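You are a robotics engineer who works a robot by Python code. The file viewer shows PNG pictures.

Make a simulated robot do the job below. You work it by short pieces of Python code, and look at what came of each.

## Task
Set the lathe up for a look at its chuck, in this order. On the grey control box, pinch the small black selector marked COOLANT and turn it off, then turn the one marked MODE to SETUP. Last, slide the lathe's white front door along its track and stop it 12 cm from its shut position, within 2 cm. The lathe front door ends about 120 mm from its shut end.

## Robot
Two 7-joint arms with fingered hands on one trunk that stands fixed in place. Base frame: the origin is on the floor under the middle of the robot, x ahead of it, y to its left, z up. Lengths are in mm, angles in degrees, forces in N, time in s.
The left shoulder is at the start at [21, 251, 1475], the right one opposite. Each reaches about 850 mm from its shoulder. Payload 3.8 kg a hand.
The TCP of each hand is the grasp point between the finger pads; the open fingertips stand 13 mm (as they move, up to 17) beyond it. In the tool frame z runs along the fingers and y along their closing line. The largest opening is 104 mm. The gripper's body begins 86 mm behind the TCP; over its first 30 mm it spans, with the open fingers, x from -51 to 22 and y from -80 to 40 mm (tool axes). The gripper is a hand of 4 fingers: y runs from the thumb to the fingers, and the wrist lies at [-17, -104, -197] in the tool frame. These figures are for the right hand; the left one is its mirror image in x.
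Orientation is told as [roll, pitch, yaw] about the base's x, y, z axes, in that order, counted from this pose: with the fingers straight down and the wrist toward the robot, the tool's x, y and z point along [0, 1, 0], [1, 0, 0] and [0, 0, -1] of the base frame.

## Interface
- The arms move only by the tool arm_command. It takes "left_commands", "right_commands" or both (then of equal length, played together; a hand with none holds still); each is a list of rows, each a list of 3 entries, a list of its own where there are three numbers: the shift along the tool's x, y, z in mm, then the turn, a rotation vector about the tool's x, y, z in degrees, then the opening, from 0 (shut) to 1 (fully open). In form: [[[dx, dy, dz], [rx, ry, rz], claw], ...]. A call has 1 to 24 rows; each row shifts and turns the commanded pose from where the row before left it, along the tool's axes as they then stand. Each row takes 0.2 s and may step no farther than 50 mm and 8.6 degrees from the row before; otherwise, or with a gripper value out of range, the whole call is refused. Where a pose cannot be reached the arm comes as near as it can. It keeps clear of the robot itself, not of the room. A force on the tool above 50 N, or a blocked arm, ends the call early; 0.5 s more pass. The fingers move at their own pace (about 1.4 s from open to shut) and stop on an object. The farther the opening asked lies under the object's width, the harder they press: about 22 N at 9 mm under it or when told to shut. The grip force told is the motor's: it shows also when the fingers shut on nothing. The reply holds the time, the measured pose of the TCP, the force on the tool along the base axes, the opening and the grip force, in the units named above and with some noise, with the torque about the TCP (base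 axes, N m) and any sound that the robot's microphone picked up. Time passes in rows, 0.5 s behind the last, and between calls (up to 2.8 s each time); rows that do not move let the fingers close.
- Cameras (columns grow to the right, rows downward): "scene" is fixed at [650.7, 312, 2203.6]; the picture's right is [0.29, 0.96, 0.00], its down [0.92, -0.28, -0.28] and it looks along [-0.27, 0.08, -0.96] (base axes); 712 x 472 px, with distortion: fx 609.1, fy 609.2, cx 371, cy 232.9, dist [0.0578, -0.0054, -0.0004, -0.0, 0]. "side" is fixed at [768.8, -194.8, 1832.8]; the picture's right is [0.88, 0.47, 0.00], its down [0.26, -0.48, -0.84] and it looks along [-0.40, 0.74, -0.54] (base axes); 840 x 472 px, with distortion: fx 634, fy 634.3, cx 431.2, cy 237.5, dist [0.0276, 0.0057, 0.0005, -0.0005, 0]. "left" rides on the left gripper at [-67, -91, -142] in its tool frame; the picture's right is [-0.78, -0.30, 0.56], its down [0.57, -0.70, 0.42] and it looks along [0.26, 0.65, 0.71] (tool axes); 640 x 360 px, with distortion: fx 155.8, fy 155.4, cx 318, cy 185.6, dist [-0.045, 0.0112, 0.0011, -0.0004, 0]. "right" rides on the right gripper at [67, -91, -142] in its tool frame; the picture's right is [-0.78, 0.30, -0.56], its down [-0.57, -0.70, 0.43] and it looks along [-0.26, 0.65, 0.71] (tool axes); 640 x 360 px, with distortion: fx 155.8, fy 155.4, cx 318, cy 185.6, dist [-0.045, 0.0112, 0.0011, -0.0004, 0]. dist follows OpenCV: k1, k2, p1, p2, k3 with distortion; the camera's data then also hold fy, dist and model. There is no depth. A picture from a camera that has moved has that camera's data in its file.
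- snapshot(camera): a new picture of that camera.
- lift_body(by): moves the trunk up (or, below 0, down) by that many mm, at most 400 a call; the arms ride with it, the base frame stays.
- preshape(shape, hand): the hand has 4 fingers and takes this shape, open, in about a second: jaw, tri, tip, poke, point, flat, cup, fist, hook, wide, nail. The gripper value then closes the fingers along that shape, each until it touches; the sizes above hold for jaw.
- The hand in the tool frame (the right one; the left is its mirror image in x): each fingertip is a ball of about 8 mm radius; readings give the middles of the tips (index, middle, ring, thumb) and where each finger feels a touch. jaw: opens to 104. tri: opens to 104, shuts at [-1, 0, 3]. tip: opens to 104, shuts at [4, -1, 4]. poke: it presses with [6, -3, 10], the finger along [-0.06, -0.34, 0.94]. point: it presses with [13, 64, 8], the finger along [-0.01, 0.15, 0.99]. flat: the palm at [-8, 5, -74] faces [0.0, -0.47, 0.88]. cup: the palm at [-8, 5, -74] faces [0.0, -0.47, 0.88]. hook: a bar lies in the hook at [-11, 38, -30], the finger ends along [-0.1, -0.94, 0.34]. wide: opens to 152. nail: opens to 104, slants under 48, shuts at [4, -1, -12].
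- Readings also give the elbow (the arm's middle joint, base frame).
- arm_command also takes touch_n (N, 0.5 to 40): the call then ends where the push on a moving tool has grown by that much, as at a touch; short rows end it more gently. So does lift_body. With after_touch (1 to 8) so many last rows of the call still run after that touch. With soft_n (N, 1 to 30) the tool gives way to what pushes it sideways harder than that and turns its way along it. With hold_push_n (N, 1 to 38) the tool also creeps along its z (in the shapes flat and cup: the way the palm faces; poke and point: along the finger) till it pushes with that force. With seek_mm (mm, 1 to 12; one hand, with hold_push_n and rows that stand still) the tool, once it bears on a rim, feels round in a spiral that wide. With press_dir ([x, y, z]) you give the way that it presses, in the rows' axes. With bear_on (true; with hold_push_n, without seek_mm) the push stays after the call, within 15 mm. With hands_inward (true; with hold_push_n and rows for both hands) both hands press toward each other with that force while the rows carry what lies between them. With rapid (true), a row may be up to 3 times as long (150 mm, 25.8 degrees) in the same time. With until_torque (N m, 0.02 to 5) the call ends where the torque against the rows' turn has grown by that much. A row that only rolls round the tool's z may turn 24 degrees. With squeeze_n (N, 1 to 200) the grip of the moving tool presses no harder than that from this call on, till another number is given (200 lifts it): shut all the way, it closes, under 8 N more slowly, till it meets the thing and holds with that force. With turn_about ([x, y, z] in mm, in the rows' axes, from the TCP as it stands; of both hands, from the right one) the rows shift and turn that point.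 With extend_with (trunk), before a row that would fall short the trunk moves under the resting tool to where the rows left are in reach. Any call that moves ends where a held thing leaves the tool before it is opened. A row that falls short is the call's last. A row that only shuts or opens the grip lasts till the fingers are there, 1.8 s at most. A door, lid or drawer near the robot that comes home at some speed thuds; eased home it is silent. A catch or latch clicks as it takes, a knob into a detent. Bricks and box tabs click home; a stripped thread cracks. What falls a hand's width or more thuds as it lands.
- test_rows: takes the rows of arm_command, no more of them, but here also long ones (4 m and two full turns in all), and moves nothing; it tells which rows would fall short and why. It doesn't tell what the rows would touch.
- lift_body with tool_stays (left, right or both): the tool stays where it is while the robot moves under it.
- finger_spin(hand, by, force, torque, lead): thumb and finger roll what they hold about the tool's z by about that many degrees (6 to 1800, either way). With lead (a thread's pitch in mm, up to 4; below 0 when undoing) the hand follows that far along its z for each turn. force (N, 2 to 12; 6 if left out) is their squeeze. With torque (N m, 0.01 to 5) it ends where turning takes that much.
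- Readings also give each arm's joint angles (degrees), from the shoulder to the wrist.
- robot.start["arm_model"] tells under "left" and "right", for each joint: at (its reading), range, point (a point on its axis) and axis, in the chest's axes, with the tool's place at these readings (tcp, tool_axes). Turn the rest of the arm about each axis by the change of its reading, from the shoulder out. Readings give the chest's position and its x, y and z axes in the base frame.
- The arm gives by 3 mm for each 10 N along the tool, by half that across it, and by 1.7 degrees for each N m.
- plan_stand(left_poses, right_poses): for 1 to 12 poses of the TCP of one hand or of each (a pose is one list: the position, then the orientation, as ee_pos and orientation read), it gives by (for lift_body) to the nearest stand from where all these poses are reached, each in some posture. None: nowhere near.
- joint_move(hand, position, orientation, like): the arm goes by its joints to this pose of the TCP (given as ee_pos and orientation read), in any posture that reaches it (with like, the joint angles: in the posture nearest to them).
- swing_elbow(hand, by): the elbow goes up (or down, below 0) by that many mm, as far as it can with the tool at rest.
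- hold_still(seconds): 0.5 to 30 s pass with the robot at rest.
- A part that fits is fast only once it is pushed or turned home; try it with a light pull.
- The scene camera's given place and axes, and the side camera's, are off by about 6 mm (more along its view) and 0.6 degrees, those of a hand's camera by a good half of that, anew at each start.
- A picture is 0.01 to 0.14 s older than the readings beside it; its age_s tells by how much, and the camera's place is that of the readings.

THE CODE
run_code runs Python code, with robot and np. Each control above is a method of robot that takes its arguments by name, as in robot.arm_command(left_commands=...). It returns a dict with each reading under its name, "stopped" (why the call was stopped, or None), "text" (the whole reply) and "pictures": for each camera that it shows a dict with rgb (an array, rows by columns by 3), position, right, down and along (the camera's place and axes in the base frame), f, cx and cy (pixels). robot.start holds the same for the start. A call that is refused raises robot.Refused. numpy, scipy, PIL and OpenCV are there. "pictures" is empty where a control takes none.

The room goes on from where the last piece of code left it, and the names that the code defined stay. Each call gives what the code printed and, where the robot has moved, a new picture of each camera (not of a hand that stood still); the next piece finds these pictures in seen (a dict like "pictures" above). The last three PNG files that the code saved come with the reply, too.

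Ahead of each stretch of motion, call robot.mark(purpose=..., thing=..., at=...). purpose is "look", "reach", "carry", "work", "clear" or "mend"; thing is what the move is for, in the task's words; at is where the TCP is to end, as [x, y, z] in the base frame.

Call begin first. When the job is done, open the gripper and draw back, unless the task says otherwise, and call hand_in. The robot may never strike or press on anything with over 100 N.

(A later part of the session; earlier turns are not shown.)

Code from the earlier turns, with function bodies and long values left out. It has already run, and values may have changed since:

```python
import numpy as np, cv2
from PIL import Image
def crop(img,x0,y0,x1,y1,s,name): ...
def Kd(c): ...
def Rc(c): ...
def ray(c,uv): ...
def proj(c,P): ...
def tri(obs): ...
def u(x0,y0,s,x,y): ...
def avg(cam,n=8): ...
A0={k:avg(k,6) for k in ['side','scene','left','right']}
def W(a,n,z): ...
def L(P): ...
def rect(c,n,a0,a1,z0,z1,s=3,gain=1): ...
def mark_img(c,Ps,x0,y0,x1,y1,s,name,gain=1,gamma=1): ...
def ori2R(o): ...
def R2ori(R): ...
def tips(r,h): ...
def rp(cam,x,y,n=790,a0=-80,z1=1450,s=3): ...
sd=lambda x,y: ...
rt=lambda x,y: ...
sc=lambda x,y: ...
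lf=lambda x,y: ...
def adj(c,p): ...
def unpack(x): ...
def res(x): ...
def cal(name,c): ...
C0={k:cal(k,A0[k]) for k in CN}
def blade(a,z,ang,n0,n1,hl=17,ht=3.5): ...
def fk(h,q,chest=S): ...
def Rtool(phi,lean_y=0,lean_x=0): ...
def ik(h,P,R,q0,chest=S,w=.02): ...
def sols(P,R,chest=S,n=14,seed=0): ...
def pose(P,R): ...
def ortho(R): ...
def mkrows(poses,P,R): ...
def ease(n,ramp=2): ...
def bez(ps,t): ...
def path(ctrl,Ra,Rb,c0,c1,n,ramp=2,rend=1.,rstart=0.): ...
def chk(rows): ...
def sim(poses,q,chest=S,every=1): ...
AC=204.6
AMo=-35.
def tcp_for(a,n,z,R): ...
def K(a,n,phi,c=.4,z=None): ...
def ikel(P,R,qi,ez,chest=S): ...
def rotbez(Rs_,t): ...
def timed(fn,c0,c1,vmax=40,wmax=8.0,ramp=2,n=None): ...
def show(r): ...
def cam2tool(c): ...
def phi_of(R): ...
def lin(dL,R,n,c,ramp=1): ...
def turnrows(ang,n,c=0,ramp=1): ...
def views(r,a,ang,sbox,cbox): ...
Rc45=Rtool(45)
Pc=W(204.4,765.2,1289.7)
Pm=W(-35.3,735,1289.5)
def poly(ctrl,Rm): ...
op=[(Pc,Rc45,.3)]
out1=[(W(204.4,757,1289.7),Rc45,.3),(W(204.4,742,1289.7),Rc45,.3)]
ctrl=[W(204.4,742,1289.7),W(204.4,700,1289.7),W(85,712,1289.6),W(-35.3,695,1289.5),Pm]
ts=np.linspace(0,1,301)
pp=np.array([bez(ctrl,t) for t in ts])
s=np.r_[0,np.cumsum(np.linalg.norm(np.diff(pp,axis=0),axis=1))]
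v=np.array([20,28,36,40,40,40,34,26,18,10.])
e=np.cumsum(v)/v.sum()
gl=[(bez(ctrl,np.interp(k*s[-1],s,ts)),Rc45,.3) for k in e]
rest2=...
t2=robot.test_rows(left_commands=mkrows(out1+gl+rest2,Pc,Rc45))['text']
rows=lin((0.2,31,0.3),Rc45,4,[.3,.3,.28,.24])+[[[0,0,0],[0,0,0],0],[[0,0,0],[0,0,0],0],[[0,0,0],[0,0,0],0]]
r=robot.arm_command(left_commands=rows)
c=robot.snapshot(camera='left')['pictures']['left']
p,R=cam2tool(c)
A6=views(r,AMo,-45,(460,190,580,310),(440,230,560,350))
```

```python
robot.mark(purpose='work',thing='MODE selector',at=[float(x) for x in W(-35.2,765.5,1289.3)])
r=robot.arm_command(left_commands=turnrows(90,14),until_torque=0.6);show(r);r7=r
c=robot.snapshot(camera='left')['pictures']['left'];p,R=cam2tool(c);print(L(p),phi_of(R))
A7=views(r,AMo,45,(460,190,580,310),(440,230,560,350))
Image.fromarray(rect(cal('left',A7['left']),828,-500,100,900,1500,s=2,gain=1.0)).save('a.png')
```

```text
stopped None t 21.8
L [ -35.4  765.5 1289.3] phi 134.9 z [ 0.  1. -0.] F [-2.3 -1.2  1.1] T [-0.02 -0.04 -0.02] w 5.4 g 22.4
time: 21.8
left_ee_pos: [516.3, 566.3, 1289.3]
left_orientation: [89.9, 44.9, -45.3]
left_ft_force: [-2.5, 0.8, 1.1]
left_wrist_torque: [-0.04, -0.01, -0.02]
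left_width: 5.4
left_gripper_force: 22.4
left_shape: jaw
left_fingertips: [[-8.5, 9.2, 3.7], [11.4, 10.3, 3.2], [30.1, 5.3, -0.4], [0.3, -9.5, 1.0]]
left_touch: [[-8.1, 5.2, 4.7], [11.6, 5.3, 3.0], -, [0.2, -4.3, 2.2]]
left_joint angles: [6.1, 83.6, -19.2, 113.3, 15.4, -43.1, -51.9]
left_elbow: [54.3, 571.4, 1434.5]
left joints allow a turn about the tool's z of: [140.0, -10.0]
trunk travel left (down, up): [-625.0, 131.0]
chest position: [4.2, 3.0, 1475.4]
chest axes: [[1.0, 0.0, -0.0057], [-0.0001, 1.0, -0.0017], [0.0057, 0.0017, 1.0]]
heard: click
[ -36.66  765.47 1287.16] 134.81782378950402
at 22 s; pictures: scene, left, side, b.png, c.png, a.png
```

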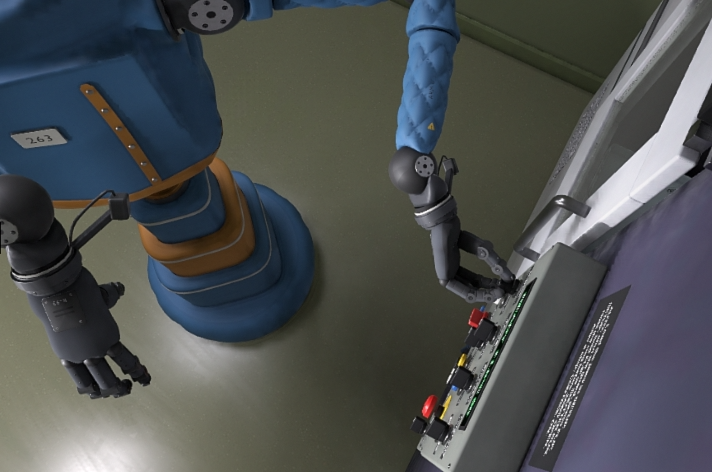

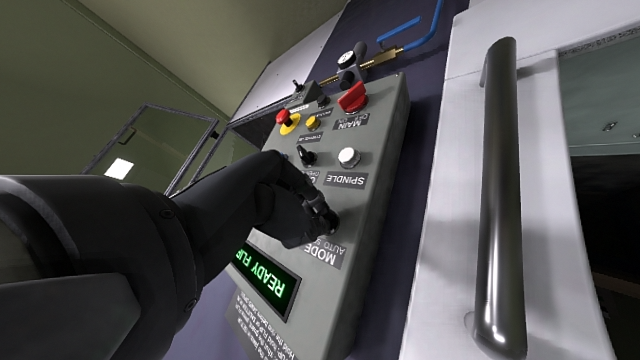

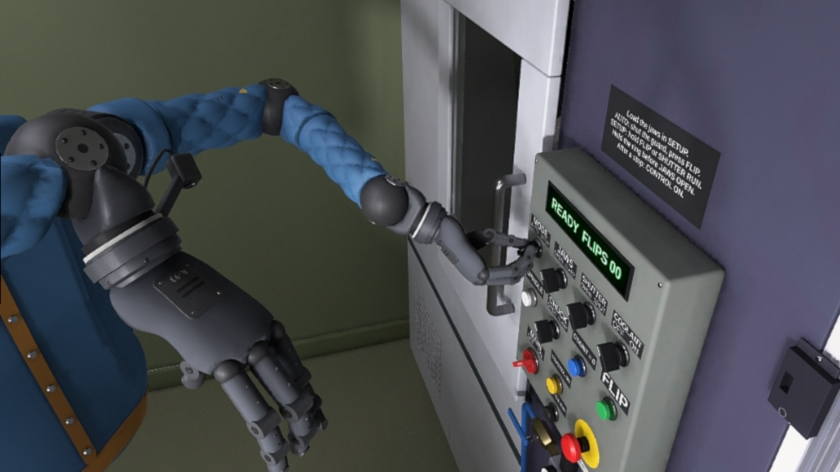

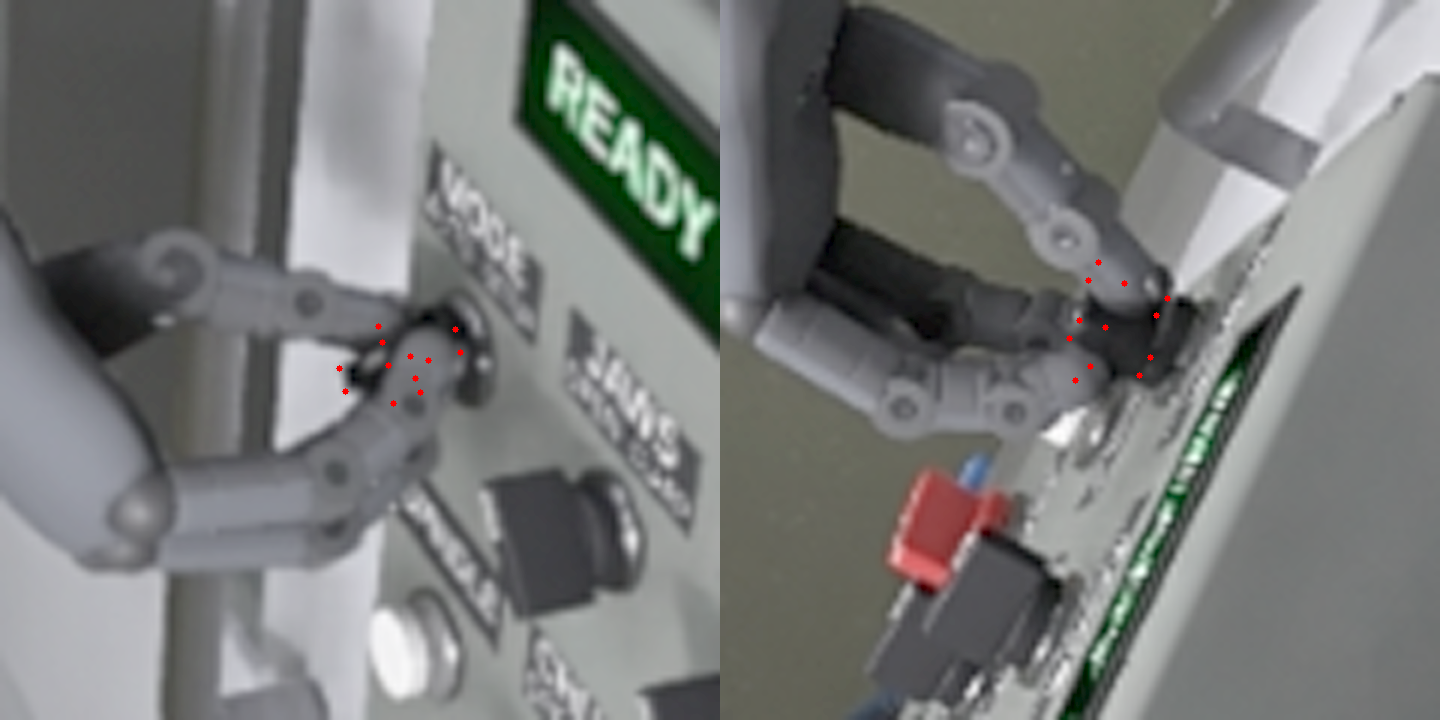

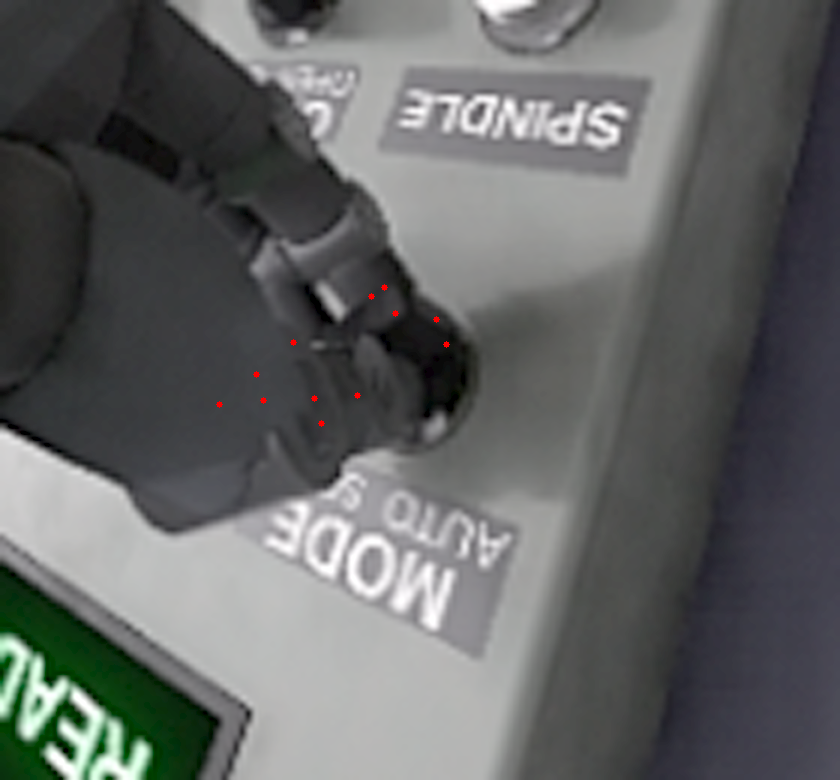

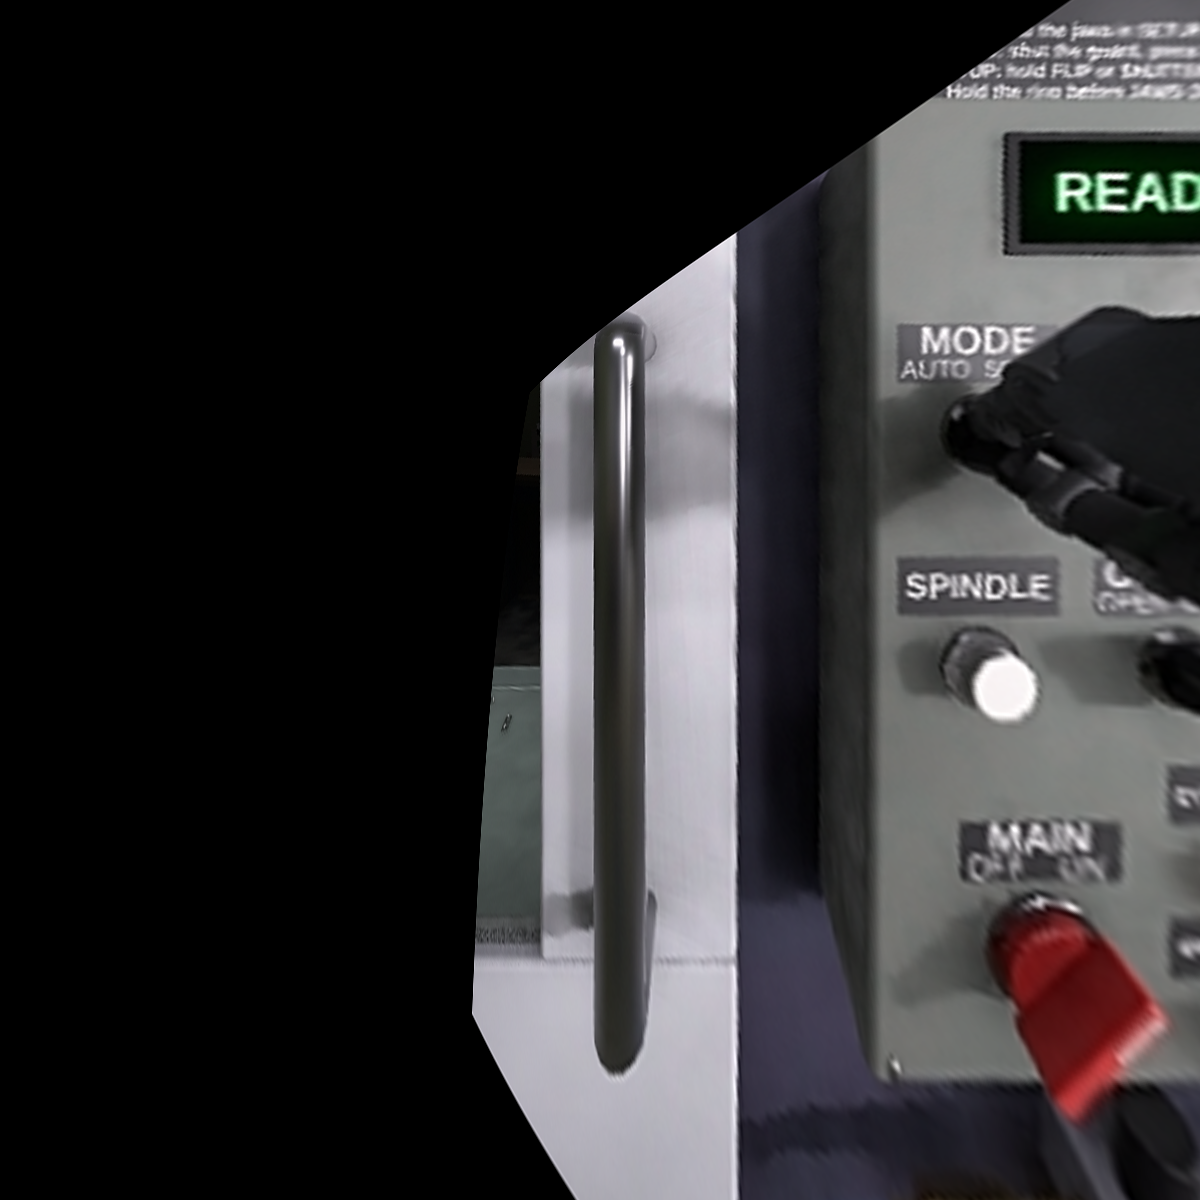

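```python
i1=rect(cal('left',A0['left']),865,-450,50,200,1500,s=.9,gain=1.1)
i2=rect(cal('left',A7['left']),865,-450,50,200,1500,s=.9,gain=1.1)
i3=rect(cal('right',A0['right']),865,-450,50,200,1500,s=.9,gain=1.1)
Image.fromarray(np.hstack([i1,i2,i3])).save('a.png')
def bar(a,n,z0=1050,z1=1325): return np.array([W(a,n,z) for z in np.linspace(z0,z1,8)])
Bh=bar(-180.5,786)
i1=mark_img(C0['side'],Bh,440,150,560,330,5,'b.png',gamma=.8)
i2=mark_img(C0['scene'],Bh,490,130,610,310,5,'b.png',gamma=.8)
Image.fromarray(np.hstack([i1,i2])).save('b.png')
i1=mark_img(cal('left',A7['left']),Bh,400,0,600,360,3,'c.png',gamma=.8)
i2=mark_img(cal('left',A6['left']),Bh,200,0,400,360,3,'c.png',gamma=.8)
Image.fromarray(np.hstack([i1,i2])).save('c.png')
```

```text
at 22 s; pictures: a.png, b.png, c.png
```

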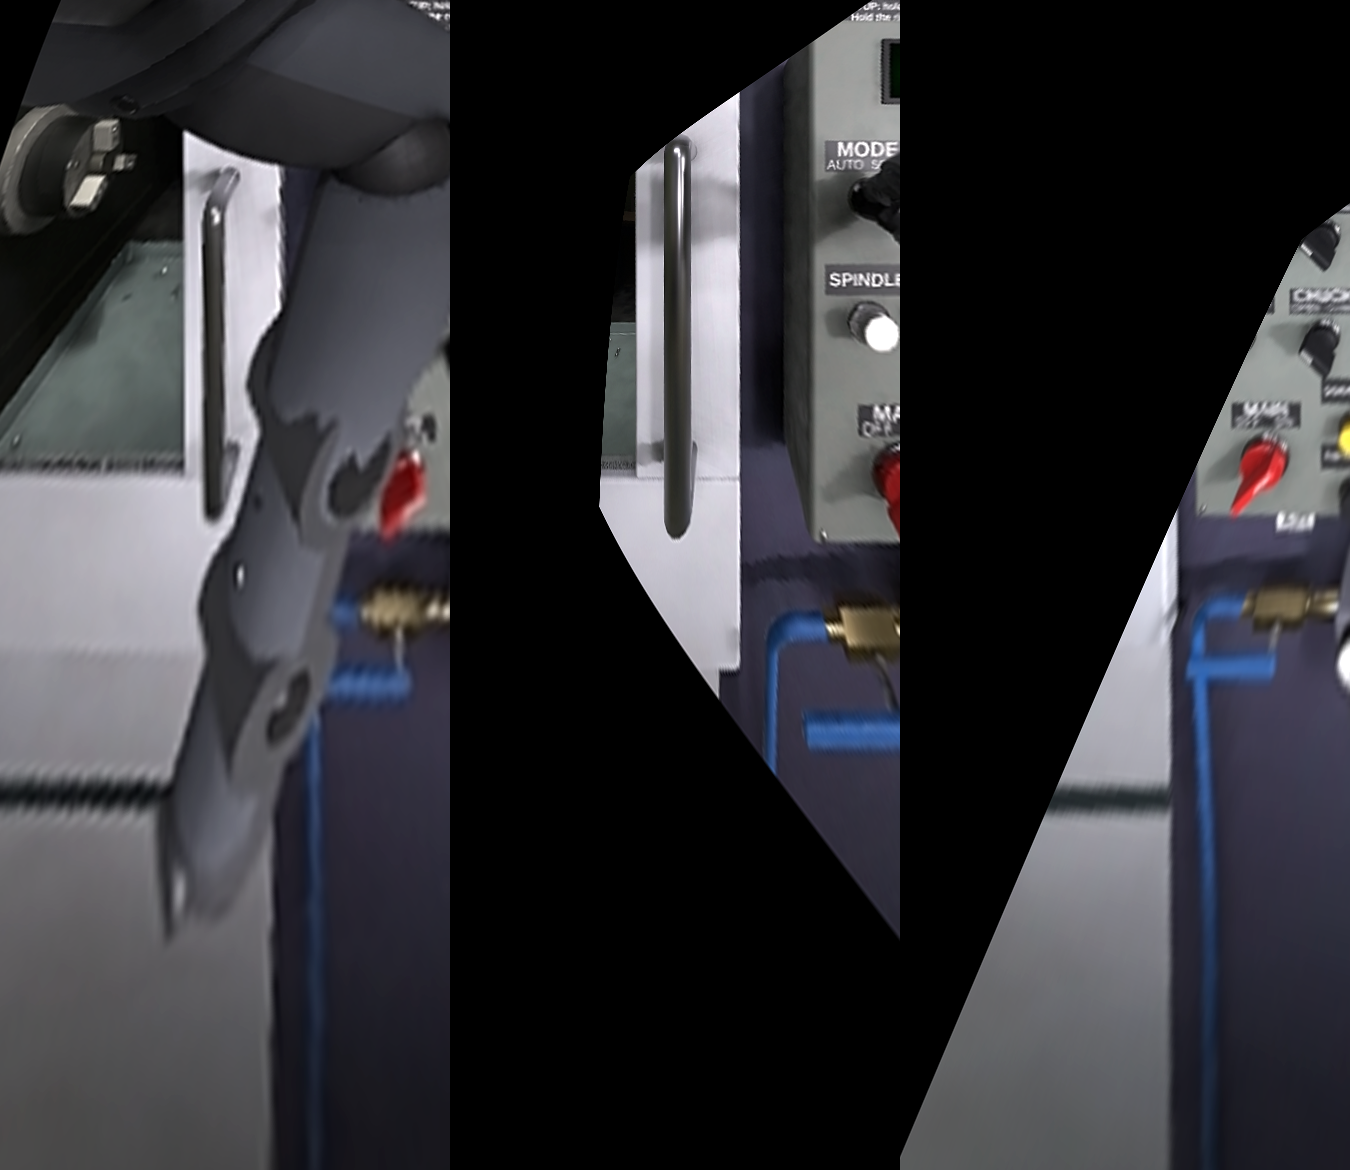

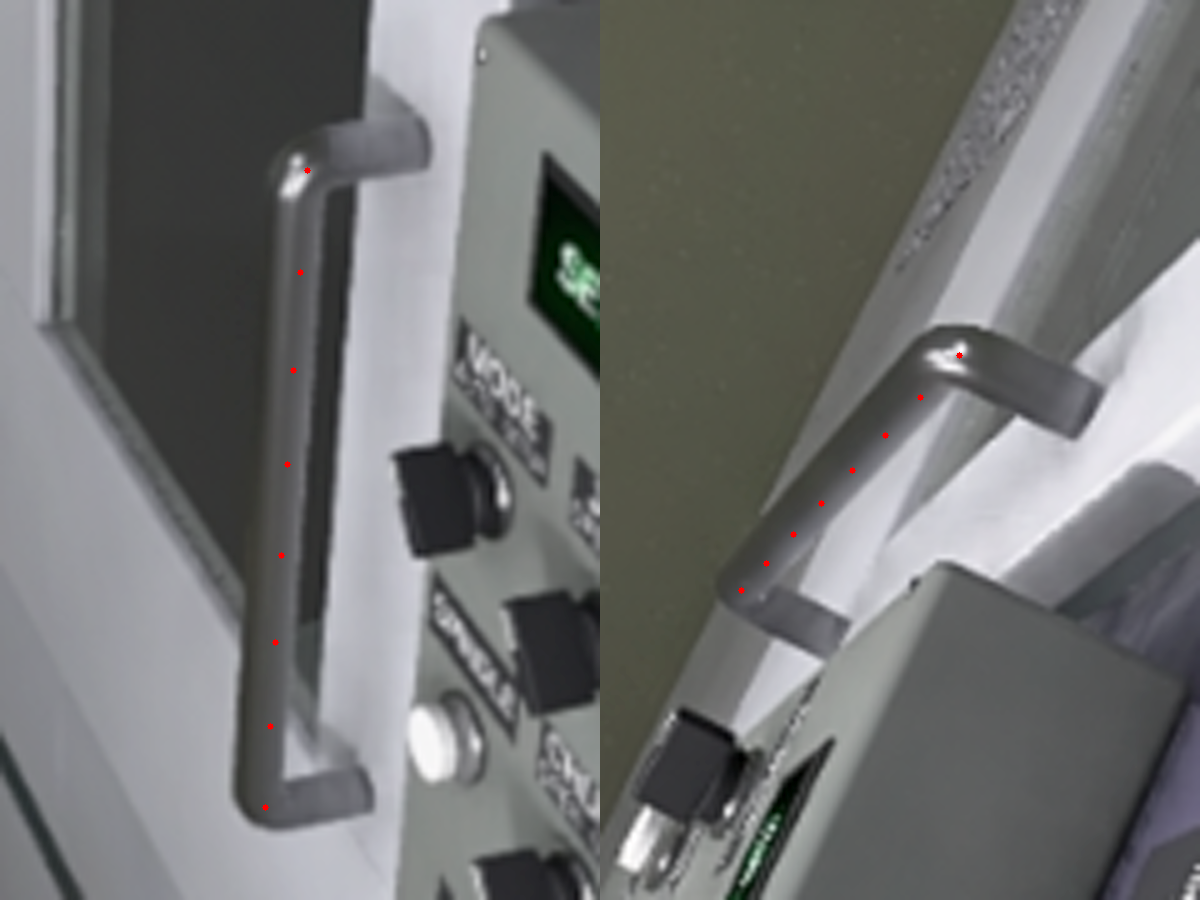

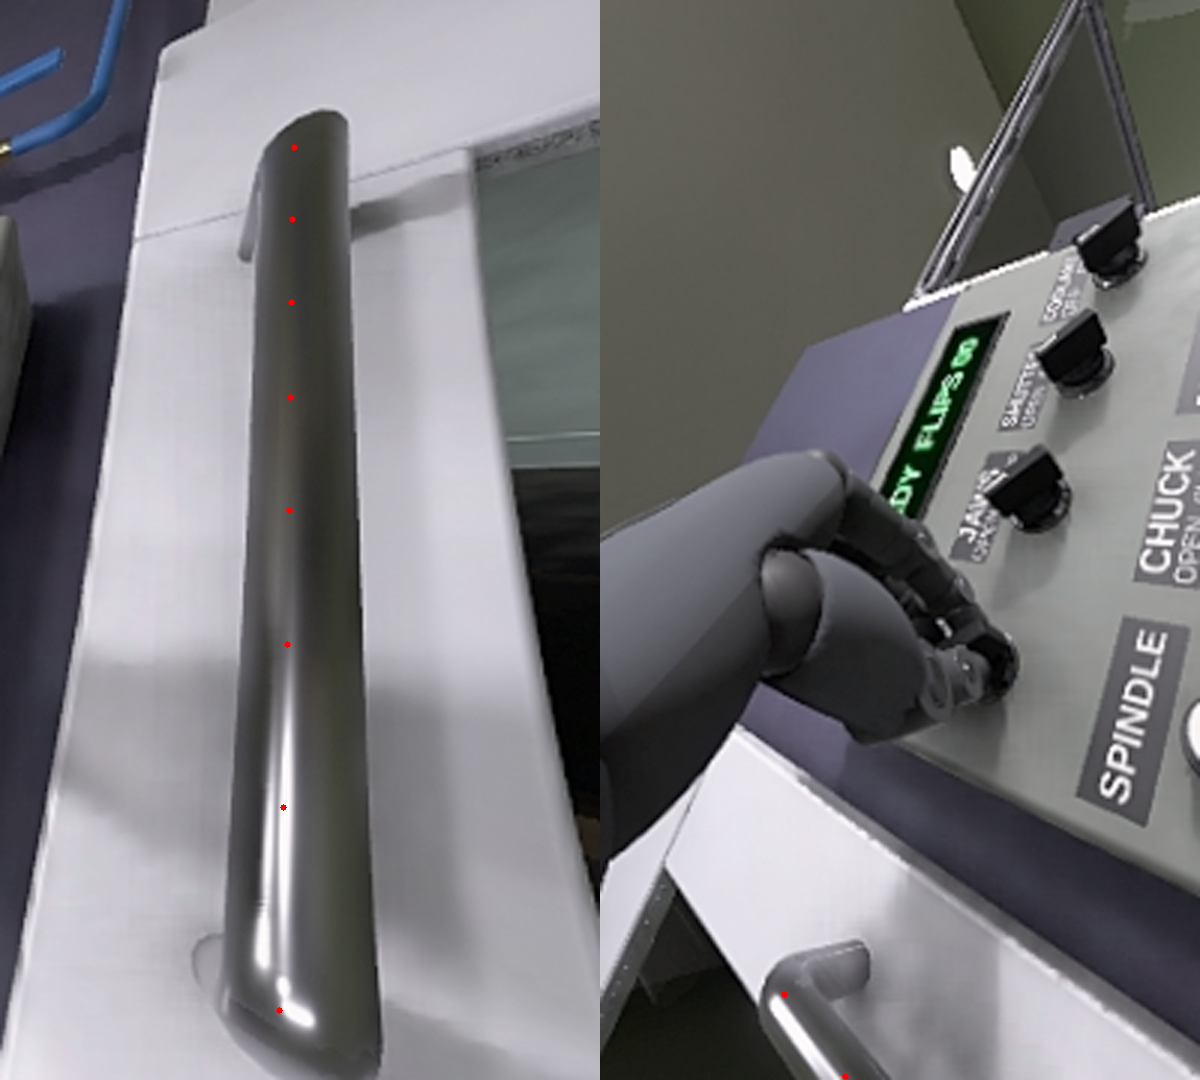

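```python
R135=Rtool(135);R90=Rtool(90)
Pc=W(-35.6,765.5,1289.0)
AH,NH,ZH=-182.,782.5,1240.
Ph=W(AH,752,ZH)
out1=[(W(-35.6,757,1289),R135,.3),(W(-35.6,743,1289),R135,.3)]
ctrl=[W(-35.6,743,1289),W(-38,705,1289),W(-110,712,1262),W(AH,700,ZH),Ph]
pp=np.array([bez(ctrl,t) for t in ts]);s=np.r_[0,np.cumsum(np.linalg.norm(np.diff(pp,axis=0),axis=1))]
v=np.array([18,23,26,26,26,26,24,20,15,9.]);e=np.cumsum(v)/v.sum()
ph=135-np.cumsum([3,6,7.5,8,8,7,4,1.5,0,0])
cl=np.linspace(.33,.58,7).tolist()+[.58]*3
gl=[(bez(ctrl,np.interp(k*s[-1],s,ts)),Rtool(p),c) for k,p,c in zip(e,ph,cl)]
print([L(g[0]).round() for g in gl],ph)
rest3=[(W(a,n,ZH),R90,.5) for a,n in((AH,790),(AH-60,790),(AH-125,790),(AH-125,660))]
t2=robot.test_rows(left_commands=mkrows(out1+gl+rest3,Pc,R135))['text'];print(t2)
q=sim(out1+gl+rest3,np.array(r7['left_joint angles']),r7,every=2)
if t2.startswith('every'):
    robot.mark(purpose='clear',thing='MODE selector',at=[float(x) for x in out1[-1][0]])
    r=robot.arm_command(left_commands=[[[0,0,0],[0,0,0],.3]]);print(r['stopped'],r['left_width'],r.get('heard'))
    if r['stopped'] is None and r['left_width']>20:
        robot.mark(purpose='reach',thing='lathe front door handle',at=[float(x) for x in W(AH,790,ZH)])
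        r=robot.arm_command(left_commands=mkrows(out1+gl,Pc,R135));show(r);r8=r
        A8={k:avg(k,4) for k in ['left','side','scene']}
        Bh=np.vstack([bar(AH,NH),tips(r,'left')])
        i1=mark_img(cal('side',A8['side']),Bh,440,150,640,380,4,'b.png',gamma=.8)
        i2=mark_img(cal('scene',A8['scene']),Bh,440,110,610,340,4,'b.png',gamma=.8)
        Image.fromarray(np.hstack([i1,i2])).save('b.png')
        mark_img(cal('left',A8['left']),Bh,200,0,640,360,3,'c.png',gamma=.8)
```

```text
[array([ -42.,  729., 1287.]), array([ -58.,  719., 1281.]), array([ -79.,  714., 1274.]), array([-101.,  712., 1267.]), array([-123.,  712., 1259.]), array([-144.,  715., 1252.]), array([-163.,  721., 1246.]), array([-176.,  732., 1242.]), array([-181.,  744., 1240.]), array([-182.,  752., 1240.])] [132.  126.  118.5 110.5 102.5  95.5  91.5  90.   90.   90. ]
every row is in reach
left fingertips at the last pose, as now bent (base frame): [[260.0, 680.0, 1231.0], [260.0, 679.0, 1250.0], [254.0, 680.0, 1269.0], [245.0, 692.0, 1239.0]]
0 [ -36.  757. 1289.] [  6.  83. -19. 114.  14. -44. -51.] 0.0 elb [  53.  571. 1432.] wr [ 327.  465. 1375.]
2 [ -42.  729. 1287.] [  2.  92. -24. 120.   4. -44. -31.] 0.0 elb [  48.  574. 1476.] wr [ 300.  453. 1370.]
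4 [ -79.  714. 1274.] [  9. 102. -46. 122. -29. -42.  15.] 0.0 elb [  34.  571. 1524.] wr [ 250.  481. 1339.]
6 [-123.  712. 1259.] [ 11. 104. -61. 117. -58. -50.  53.] 0.0 elb [  25.  571. 1530.] wr [ 208.  521. 1298.]
8 [-163.  721. 1246.] [  9. 102. -67. 109. -71. -60.  75.] 0.0 elb [  26.  572. 1520.] wr [ 182.  560. 1265.]
10 [-181.  744. 1240.] [  9. 101. -67. 102. -75. -59.  82.] 0.0 elb [  27.  573. 1511.] wr [ 185.  589. 1257.]
12 [-182.  790. 1240.] [ 11.  96. -63.  92. -80. -52.  88.] 0.0 elb [  33.  575. 1487.] wr [ 217.  622. 1257.]
14 [-307.  790. 1240.] [  5. 100. -73.  78. -87. -67. 110.] 0.0 elb [  27.  574. 1503.] wr [ 129.  711. 1257.]
15 [-307.  660. 1240.] [  2. 109. -88. 104. -82. -86.  94.] 0.0 elb [  19.  566. 1551.] wr [  37.  619. 1257.]
None 31.9 None
stopped None t 26.1
L [-181.9  753.6 1241.5] phi 90.1 z [0. 1. 0.] F [ 0.2 -0.4 -0.3] T [ 0.04 -0.01 -0.05] w 59.2 g 0.0
time: 26.1
left_ee_pos: [404.2, 661.5, 1241.5]
left_orientation: [90.1, 0.1, -45.2]
left_ft_force: [-0.1, -0.4, -0.3]
left_wrist_torque: [0.02, -0.03, -0.05]
left_width: 59.2
left_gripper_force: 0.0
left_shape: jaw
left_fingertips: [[-9.7, 37.9, 3.6], [11.2, 37.0, 2.4], [33.2, 38.7, -0.2], [-0.2, -39.1, 3.2]]
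left_joint angles: [11.1, 100.7, -67.9, 101.3, -75.9, -58.2, 83.2]
left_elbow: [24.2, 570.4, 1507.0]
left joints allow a turn about the tool's z of: [160.0, -360.0]
trunk travel left (down, up): [-625.0, 131.0]
chest position: [5.1, 2.3, 1475.8]
chest axes: [[1.0, 0.0, -0.0059], [0.0, 1.0, -0.0019], [0.0059, 0.0019, 1.0]]
at 26 s; pictures: scene, left, side, b.png, c.png
```

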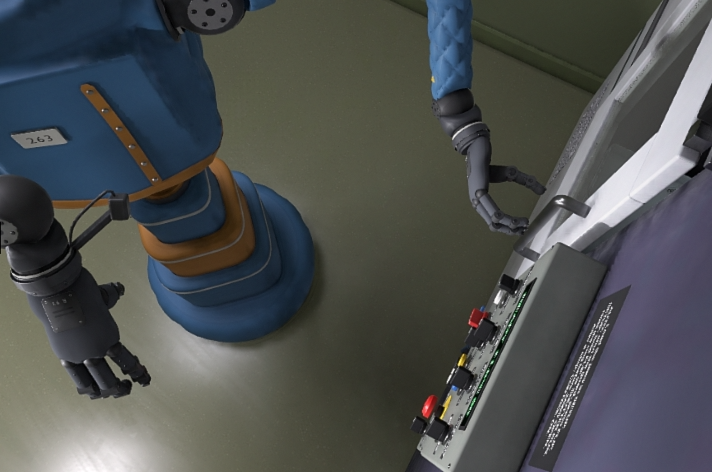

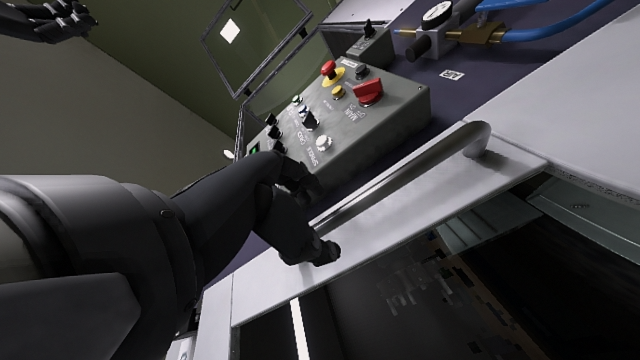

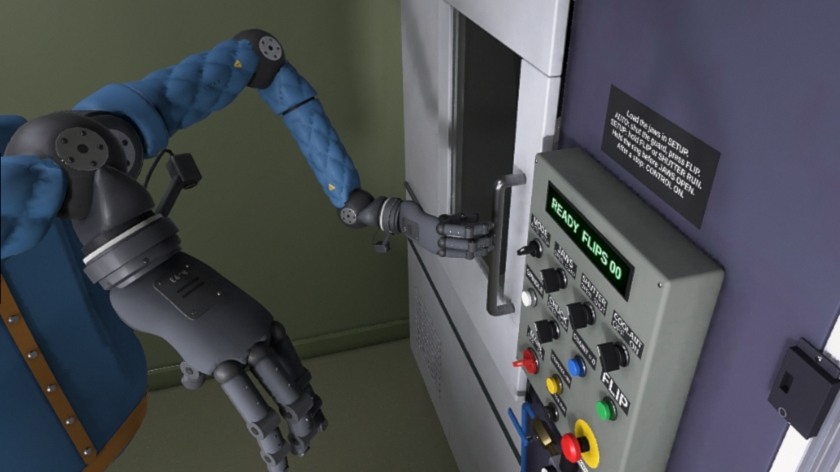

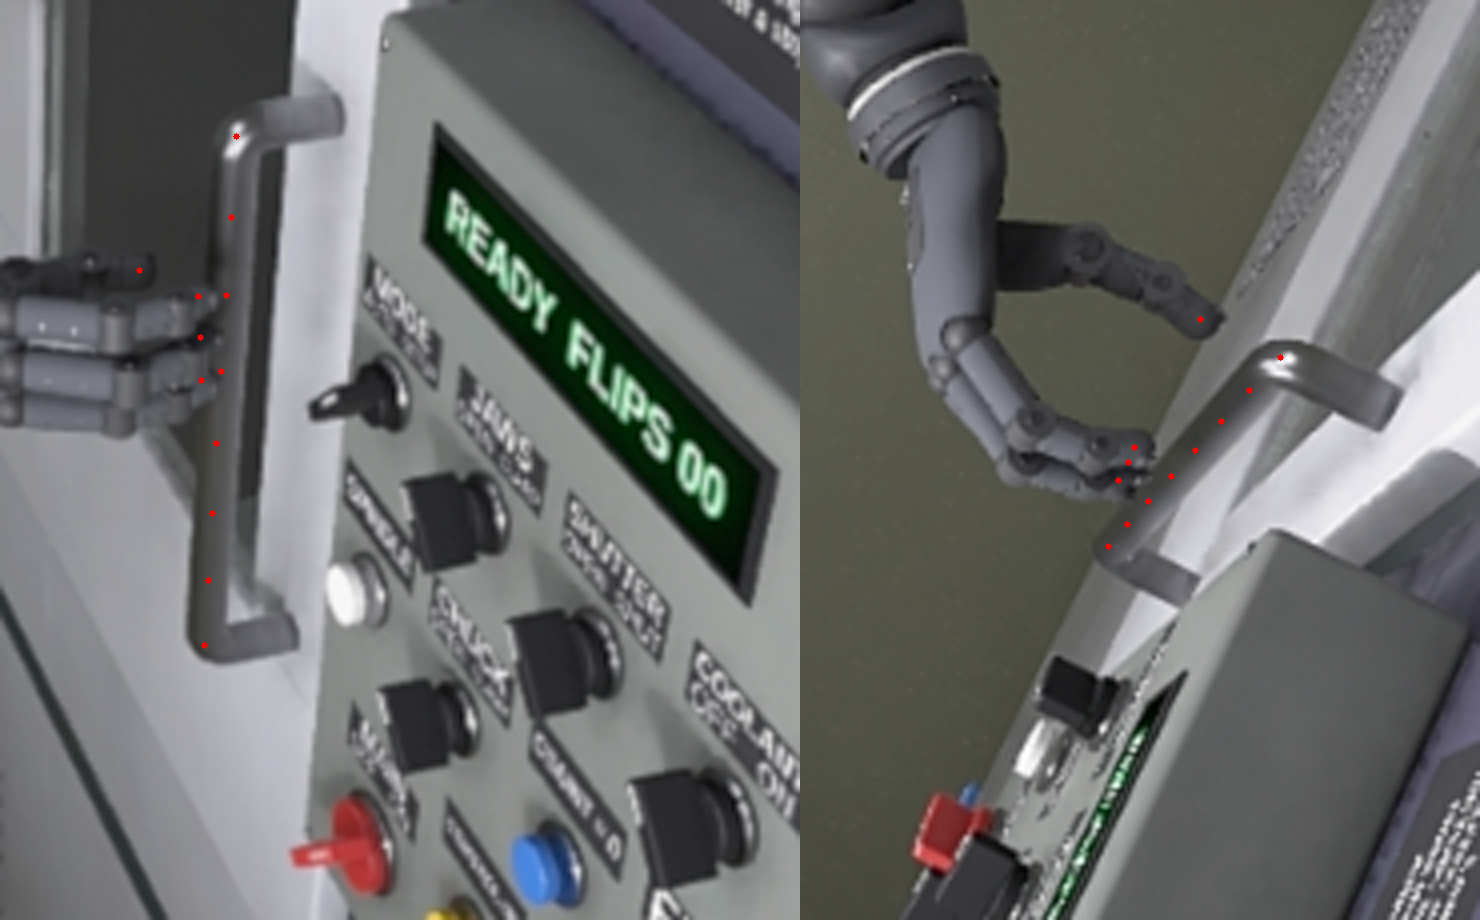

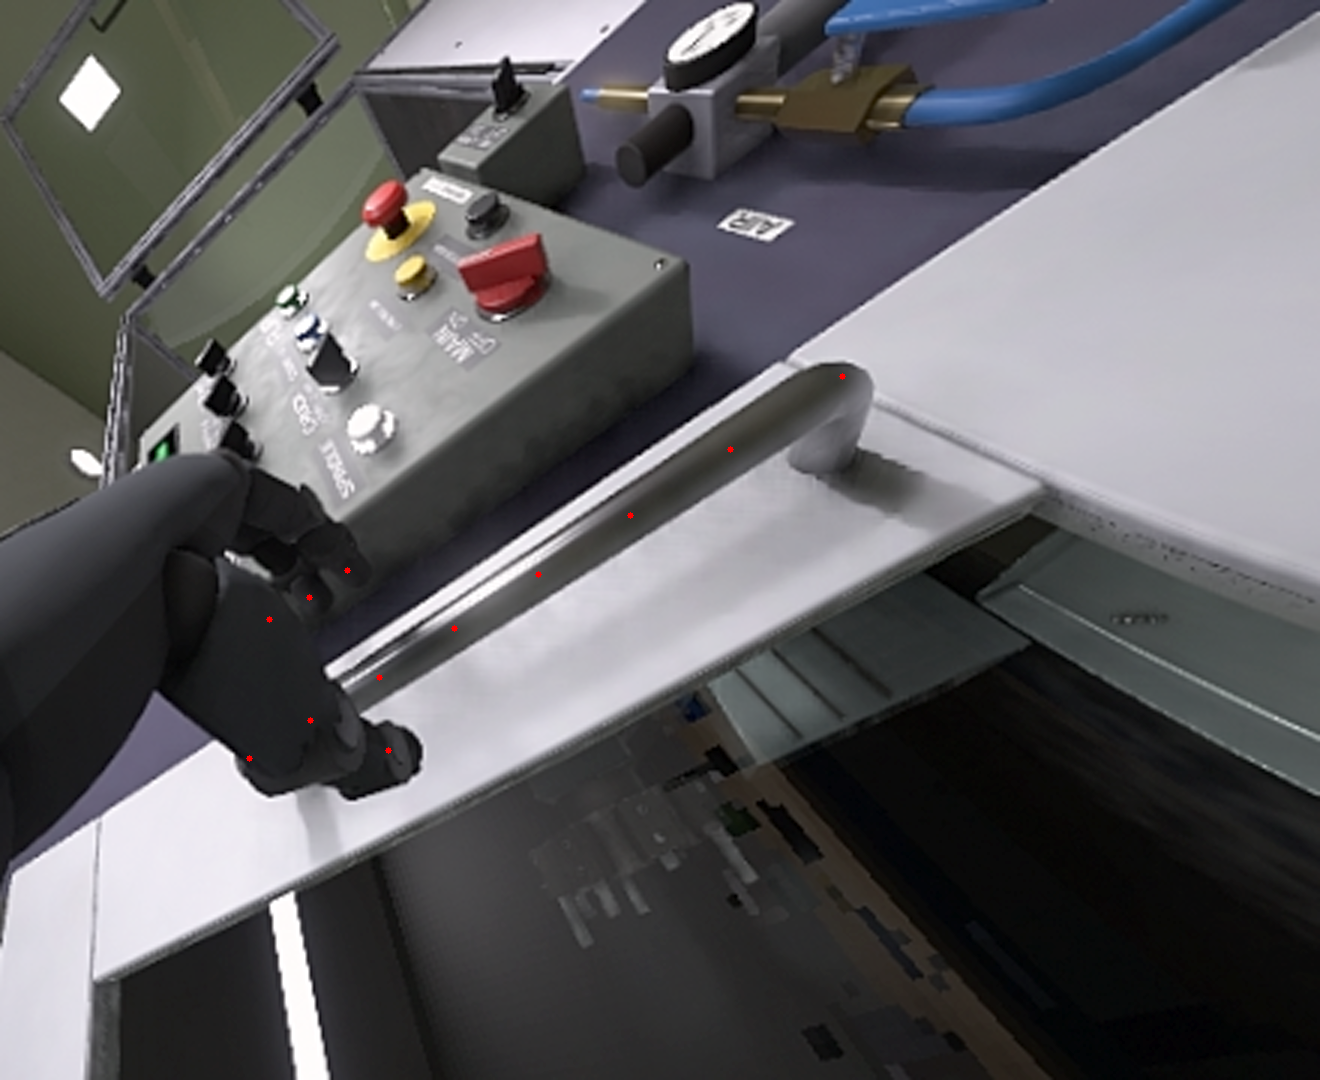

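```python
rows=lin((0,37,0),R90,4,[.58,.58,.52,.42])+[[[0,0,0],[0,0,0],0],[[0,0,0],[0,0,0],0],[[0,0,0],[0,0,0],0]]
r=robot.arm_command(left_commands=rows);show(r);r9=r
A9={k:avg(k,3) for k in ['left','side','scene']}
Bh=np.vstack([bar(AH,NH),tips(r,'left')])
i1=mark_img(cal('side',A9['side']),Bh,440,150,600,330,4,'b.png',gamma=.8)
i2=mark_img(cal('scene',A9['scene']),Bh,450,110,610,290,4,'b.png',gamma=.8)
Image.fromarray(np.hstack([i1,i2])).save('b.png')
```

```text
stopped None t 29.7
L [-182.1  794.6 1239.5] phi 90.1 z [0. 1. 0.] F [-0.3  7.4  0.4] T [-0.06  0.01  0.02] w 5.8 g 22.3
time: 29.7
left_ee_pos: [433.1, 690.6, 1239.5]
left_orientation: [90.1, 0.1, -45.1]
left_ft_force: [5.0, 5.4, 0.4]
left_mean force: [5.18, 5.21, 0.18]
left_wrist_torque: [-0.04, 0.05, 0.02]
left_width: 5.8
left_gripper_force: 22.3
left_shape: jaw
left_fingertips: [[-8.6, 8.7, 3.8], [11.0, 7.3, 3.1], [31.3, 12.8, 0.0], [-0.2, -8.3, 1.0]]
left_touch: [[-8.6, 11.6, -6.1], [11.9, 8.0, -2.8], [31.4, 9.0, -5.6], [0.0, -6.1, -7.5]]
left_joint angles: [12.5, 96.9, -64.0, 92.6, -79.6, -51.7, 88.0]
left_elbow: [32.1, 575.6, 1487.9]
left joints allow a turn about the tool's z of: [150.0, -360.0]
trunk travel left (down, up): [-625.0, 131.0]
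chest position: [5.6, 4.5, 1474.7]
chest axes: [[1.0, 0.0, -0.007], [0.0, 1.0, -0.0029], [0.007, 0.0029, 1.0]]
at 30 s; pictures: scene, left, side, b.png
```

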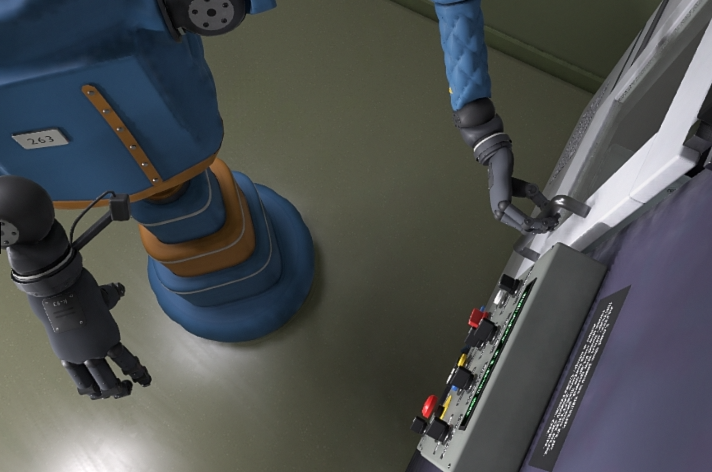

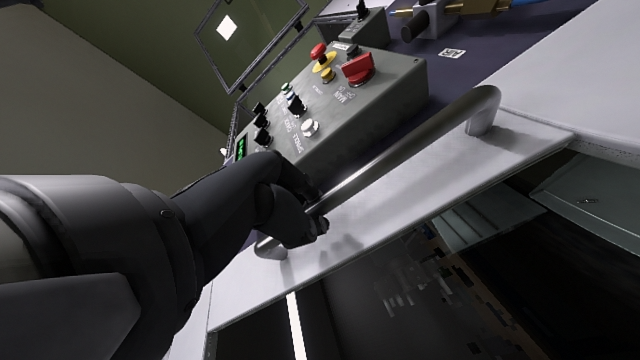

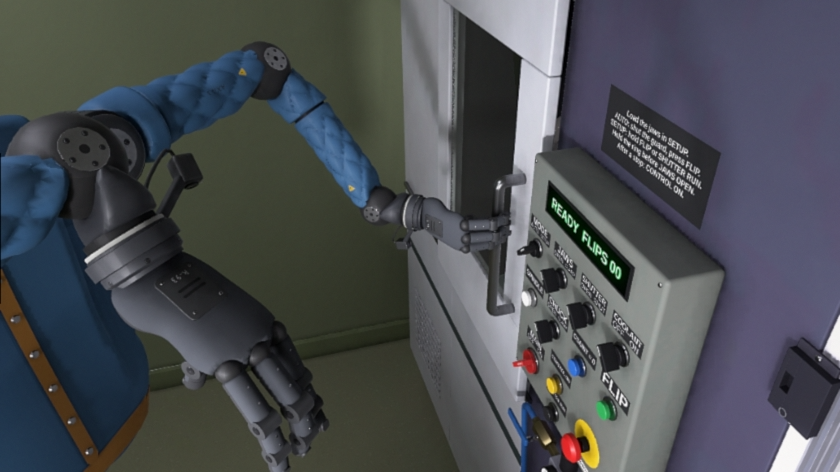

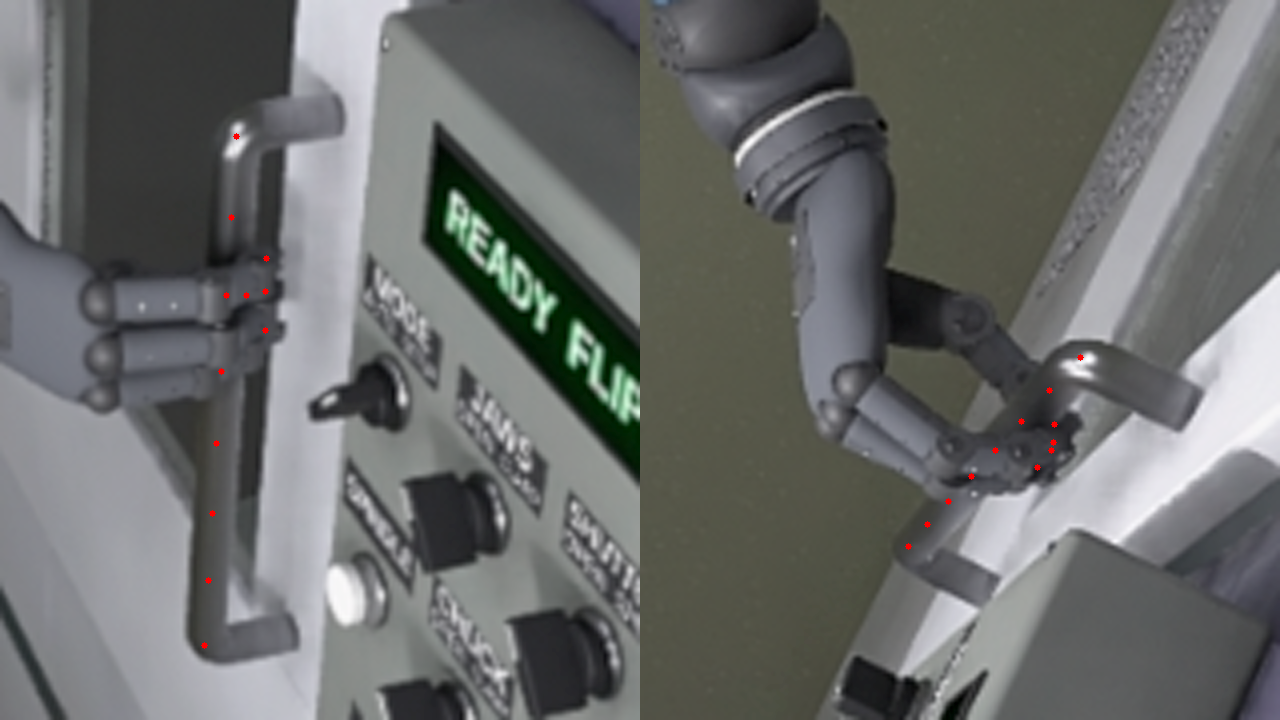

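```python
robot.mark(purpose='work',thing='lathe front door',at=[float(x) for x in W(AH-120,794,ZH)])
rows=lin((-122,0,0),R90,12,0,ramp=2)
rows[0][0][2]+=1.;rows[1][0][2]+=1.
r=robot.arm_command(left_commands=rows,touch_n=35);show(r);r10=r
A10={k:avg(k,4) for k in ['left','side','scene']}
Bh=np.vstack([bar(AH-120,NH),tips(r,'left')])
i1=mark_img(cal('side',A10['side']),Bh,400,100,600,330,4,'b.png',gamma=.8)
i2=mark_img(cal('scene',A10['scene']),Bh,490,50,690,280,4,'b.png',gamma=.8)
Image.fromarray(np.hstack([i1,i2])).save('b.png')
```

```text
stopped None t 35.2
L [-300.7  795.3 1240.3] phi 90.0 z [0. 1. 0.] F [6.7 8.4 0.7] T [-0.03  0.01  0.07] w 5.7 g 21.5
time: 35.2
left_ee_pos: [349.7, 775.0, 1240.3]
left_orientation: [90.1, 0.0, -45.2]
left_ft_force: [10.7, 1.2, 0.7]
left_wrist_torque: [-0.01, 0.03, 0.07]
left_width: 5.7
left_gripper_force: 21.5
left_shape: jaw
left_fingertips: [[-7.7, 9.3, 2.5], [11.0, 7.3, 3.1], [31.3, 12.8, 0.0], [0.0, -6.1, 0.6]]
left_touch: [[-8.3, 11.9, -7.6], [11.6, 9.2, -5.4], [32.0, 10.1, -5.5], [1.0, -4.8, -9.2]]
left_joint angles: [6.2, 100.2, -73.9, 78.7, -87.5, -66.1, 109.4]
left_elbow: [28.5, 571.7, 1505.4]
left joints allow a turn about the tool's z of: [170.0, -100.0]
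trunk travel left (down, up): [-625.0, 131.0]
chest position: [6.9, 4.8, 1474.0]
chest axes: [[1.0, -0.0001, -0.0077], [0.0, 1.0, -0.0027], [0.0077, 0.0027, 1.0]]
at 35 s; pictures: scene, left, side, b.png
```

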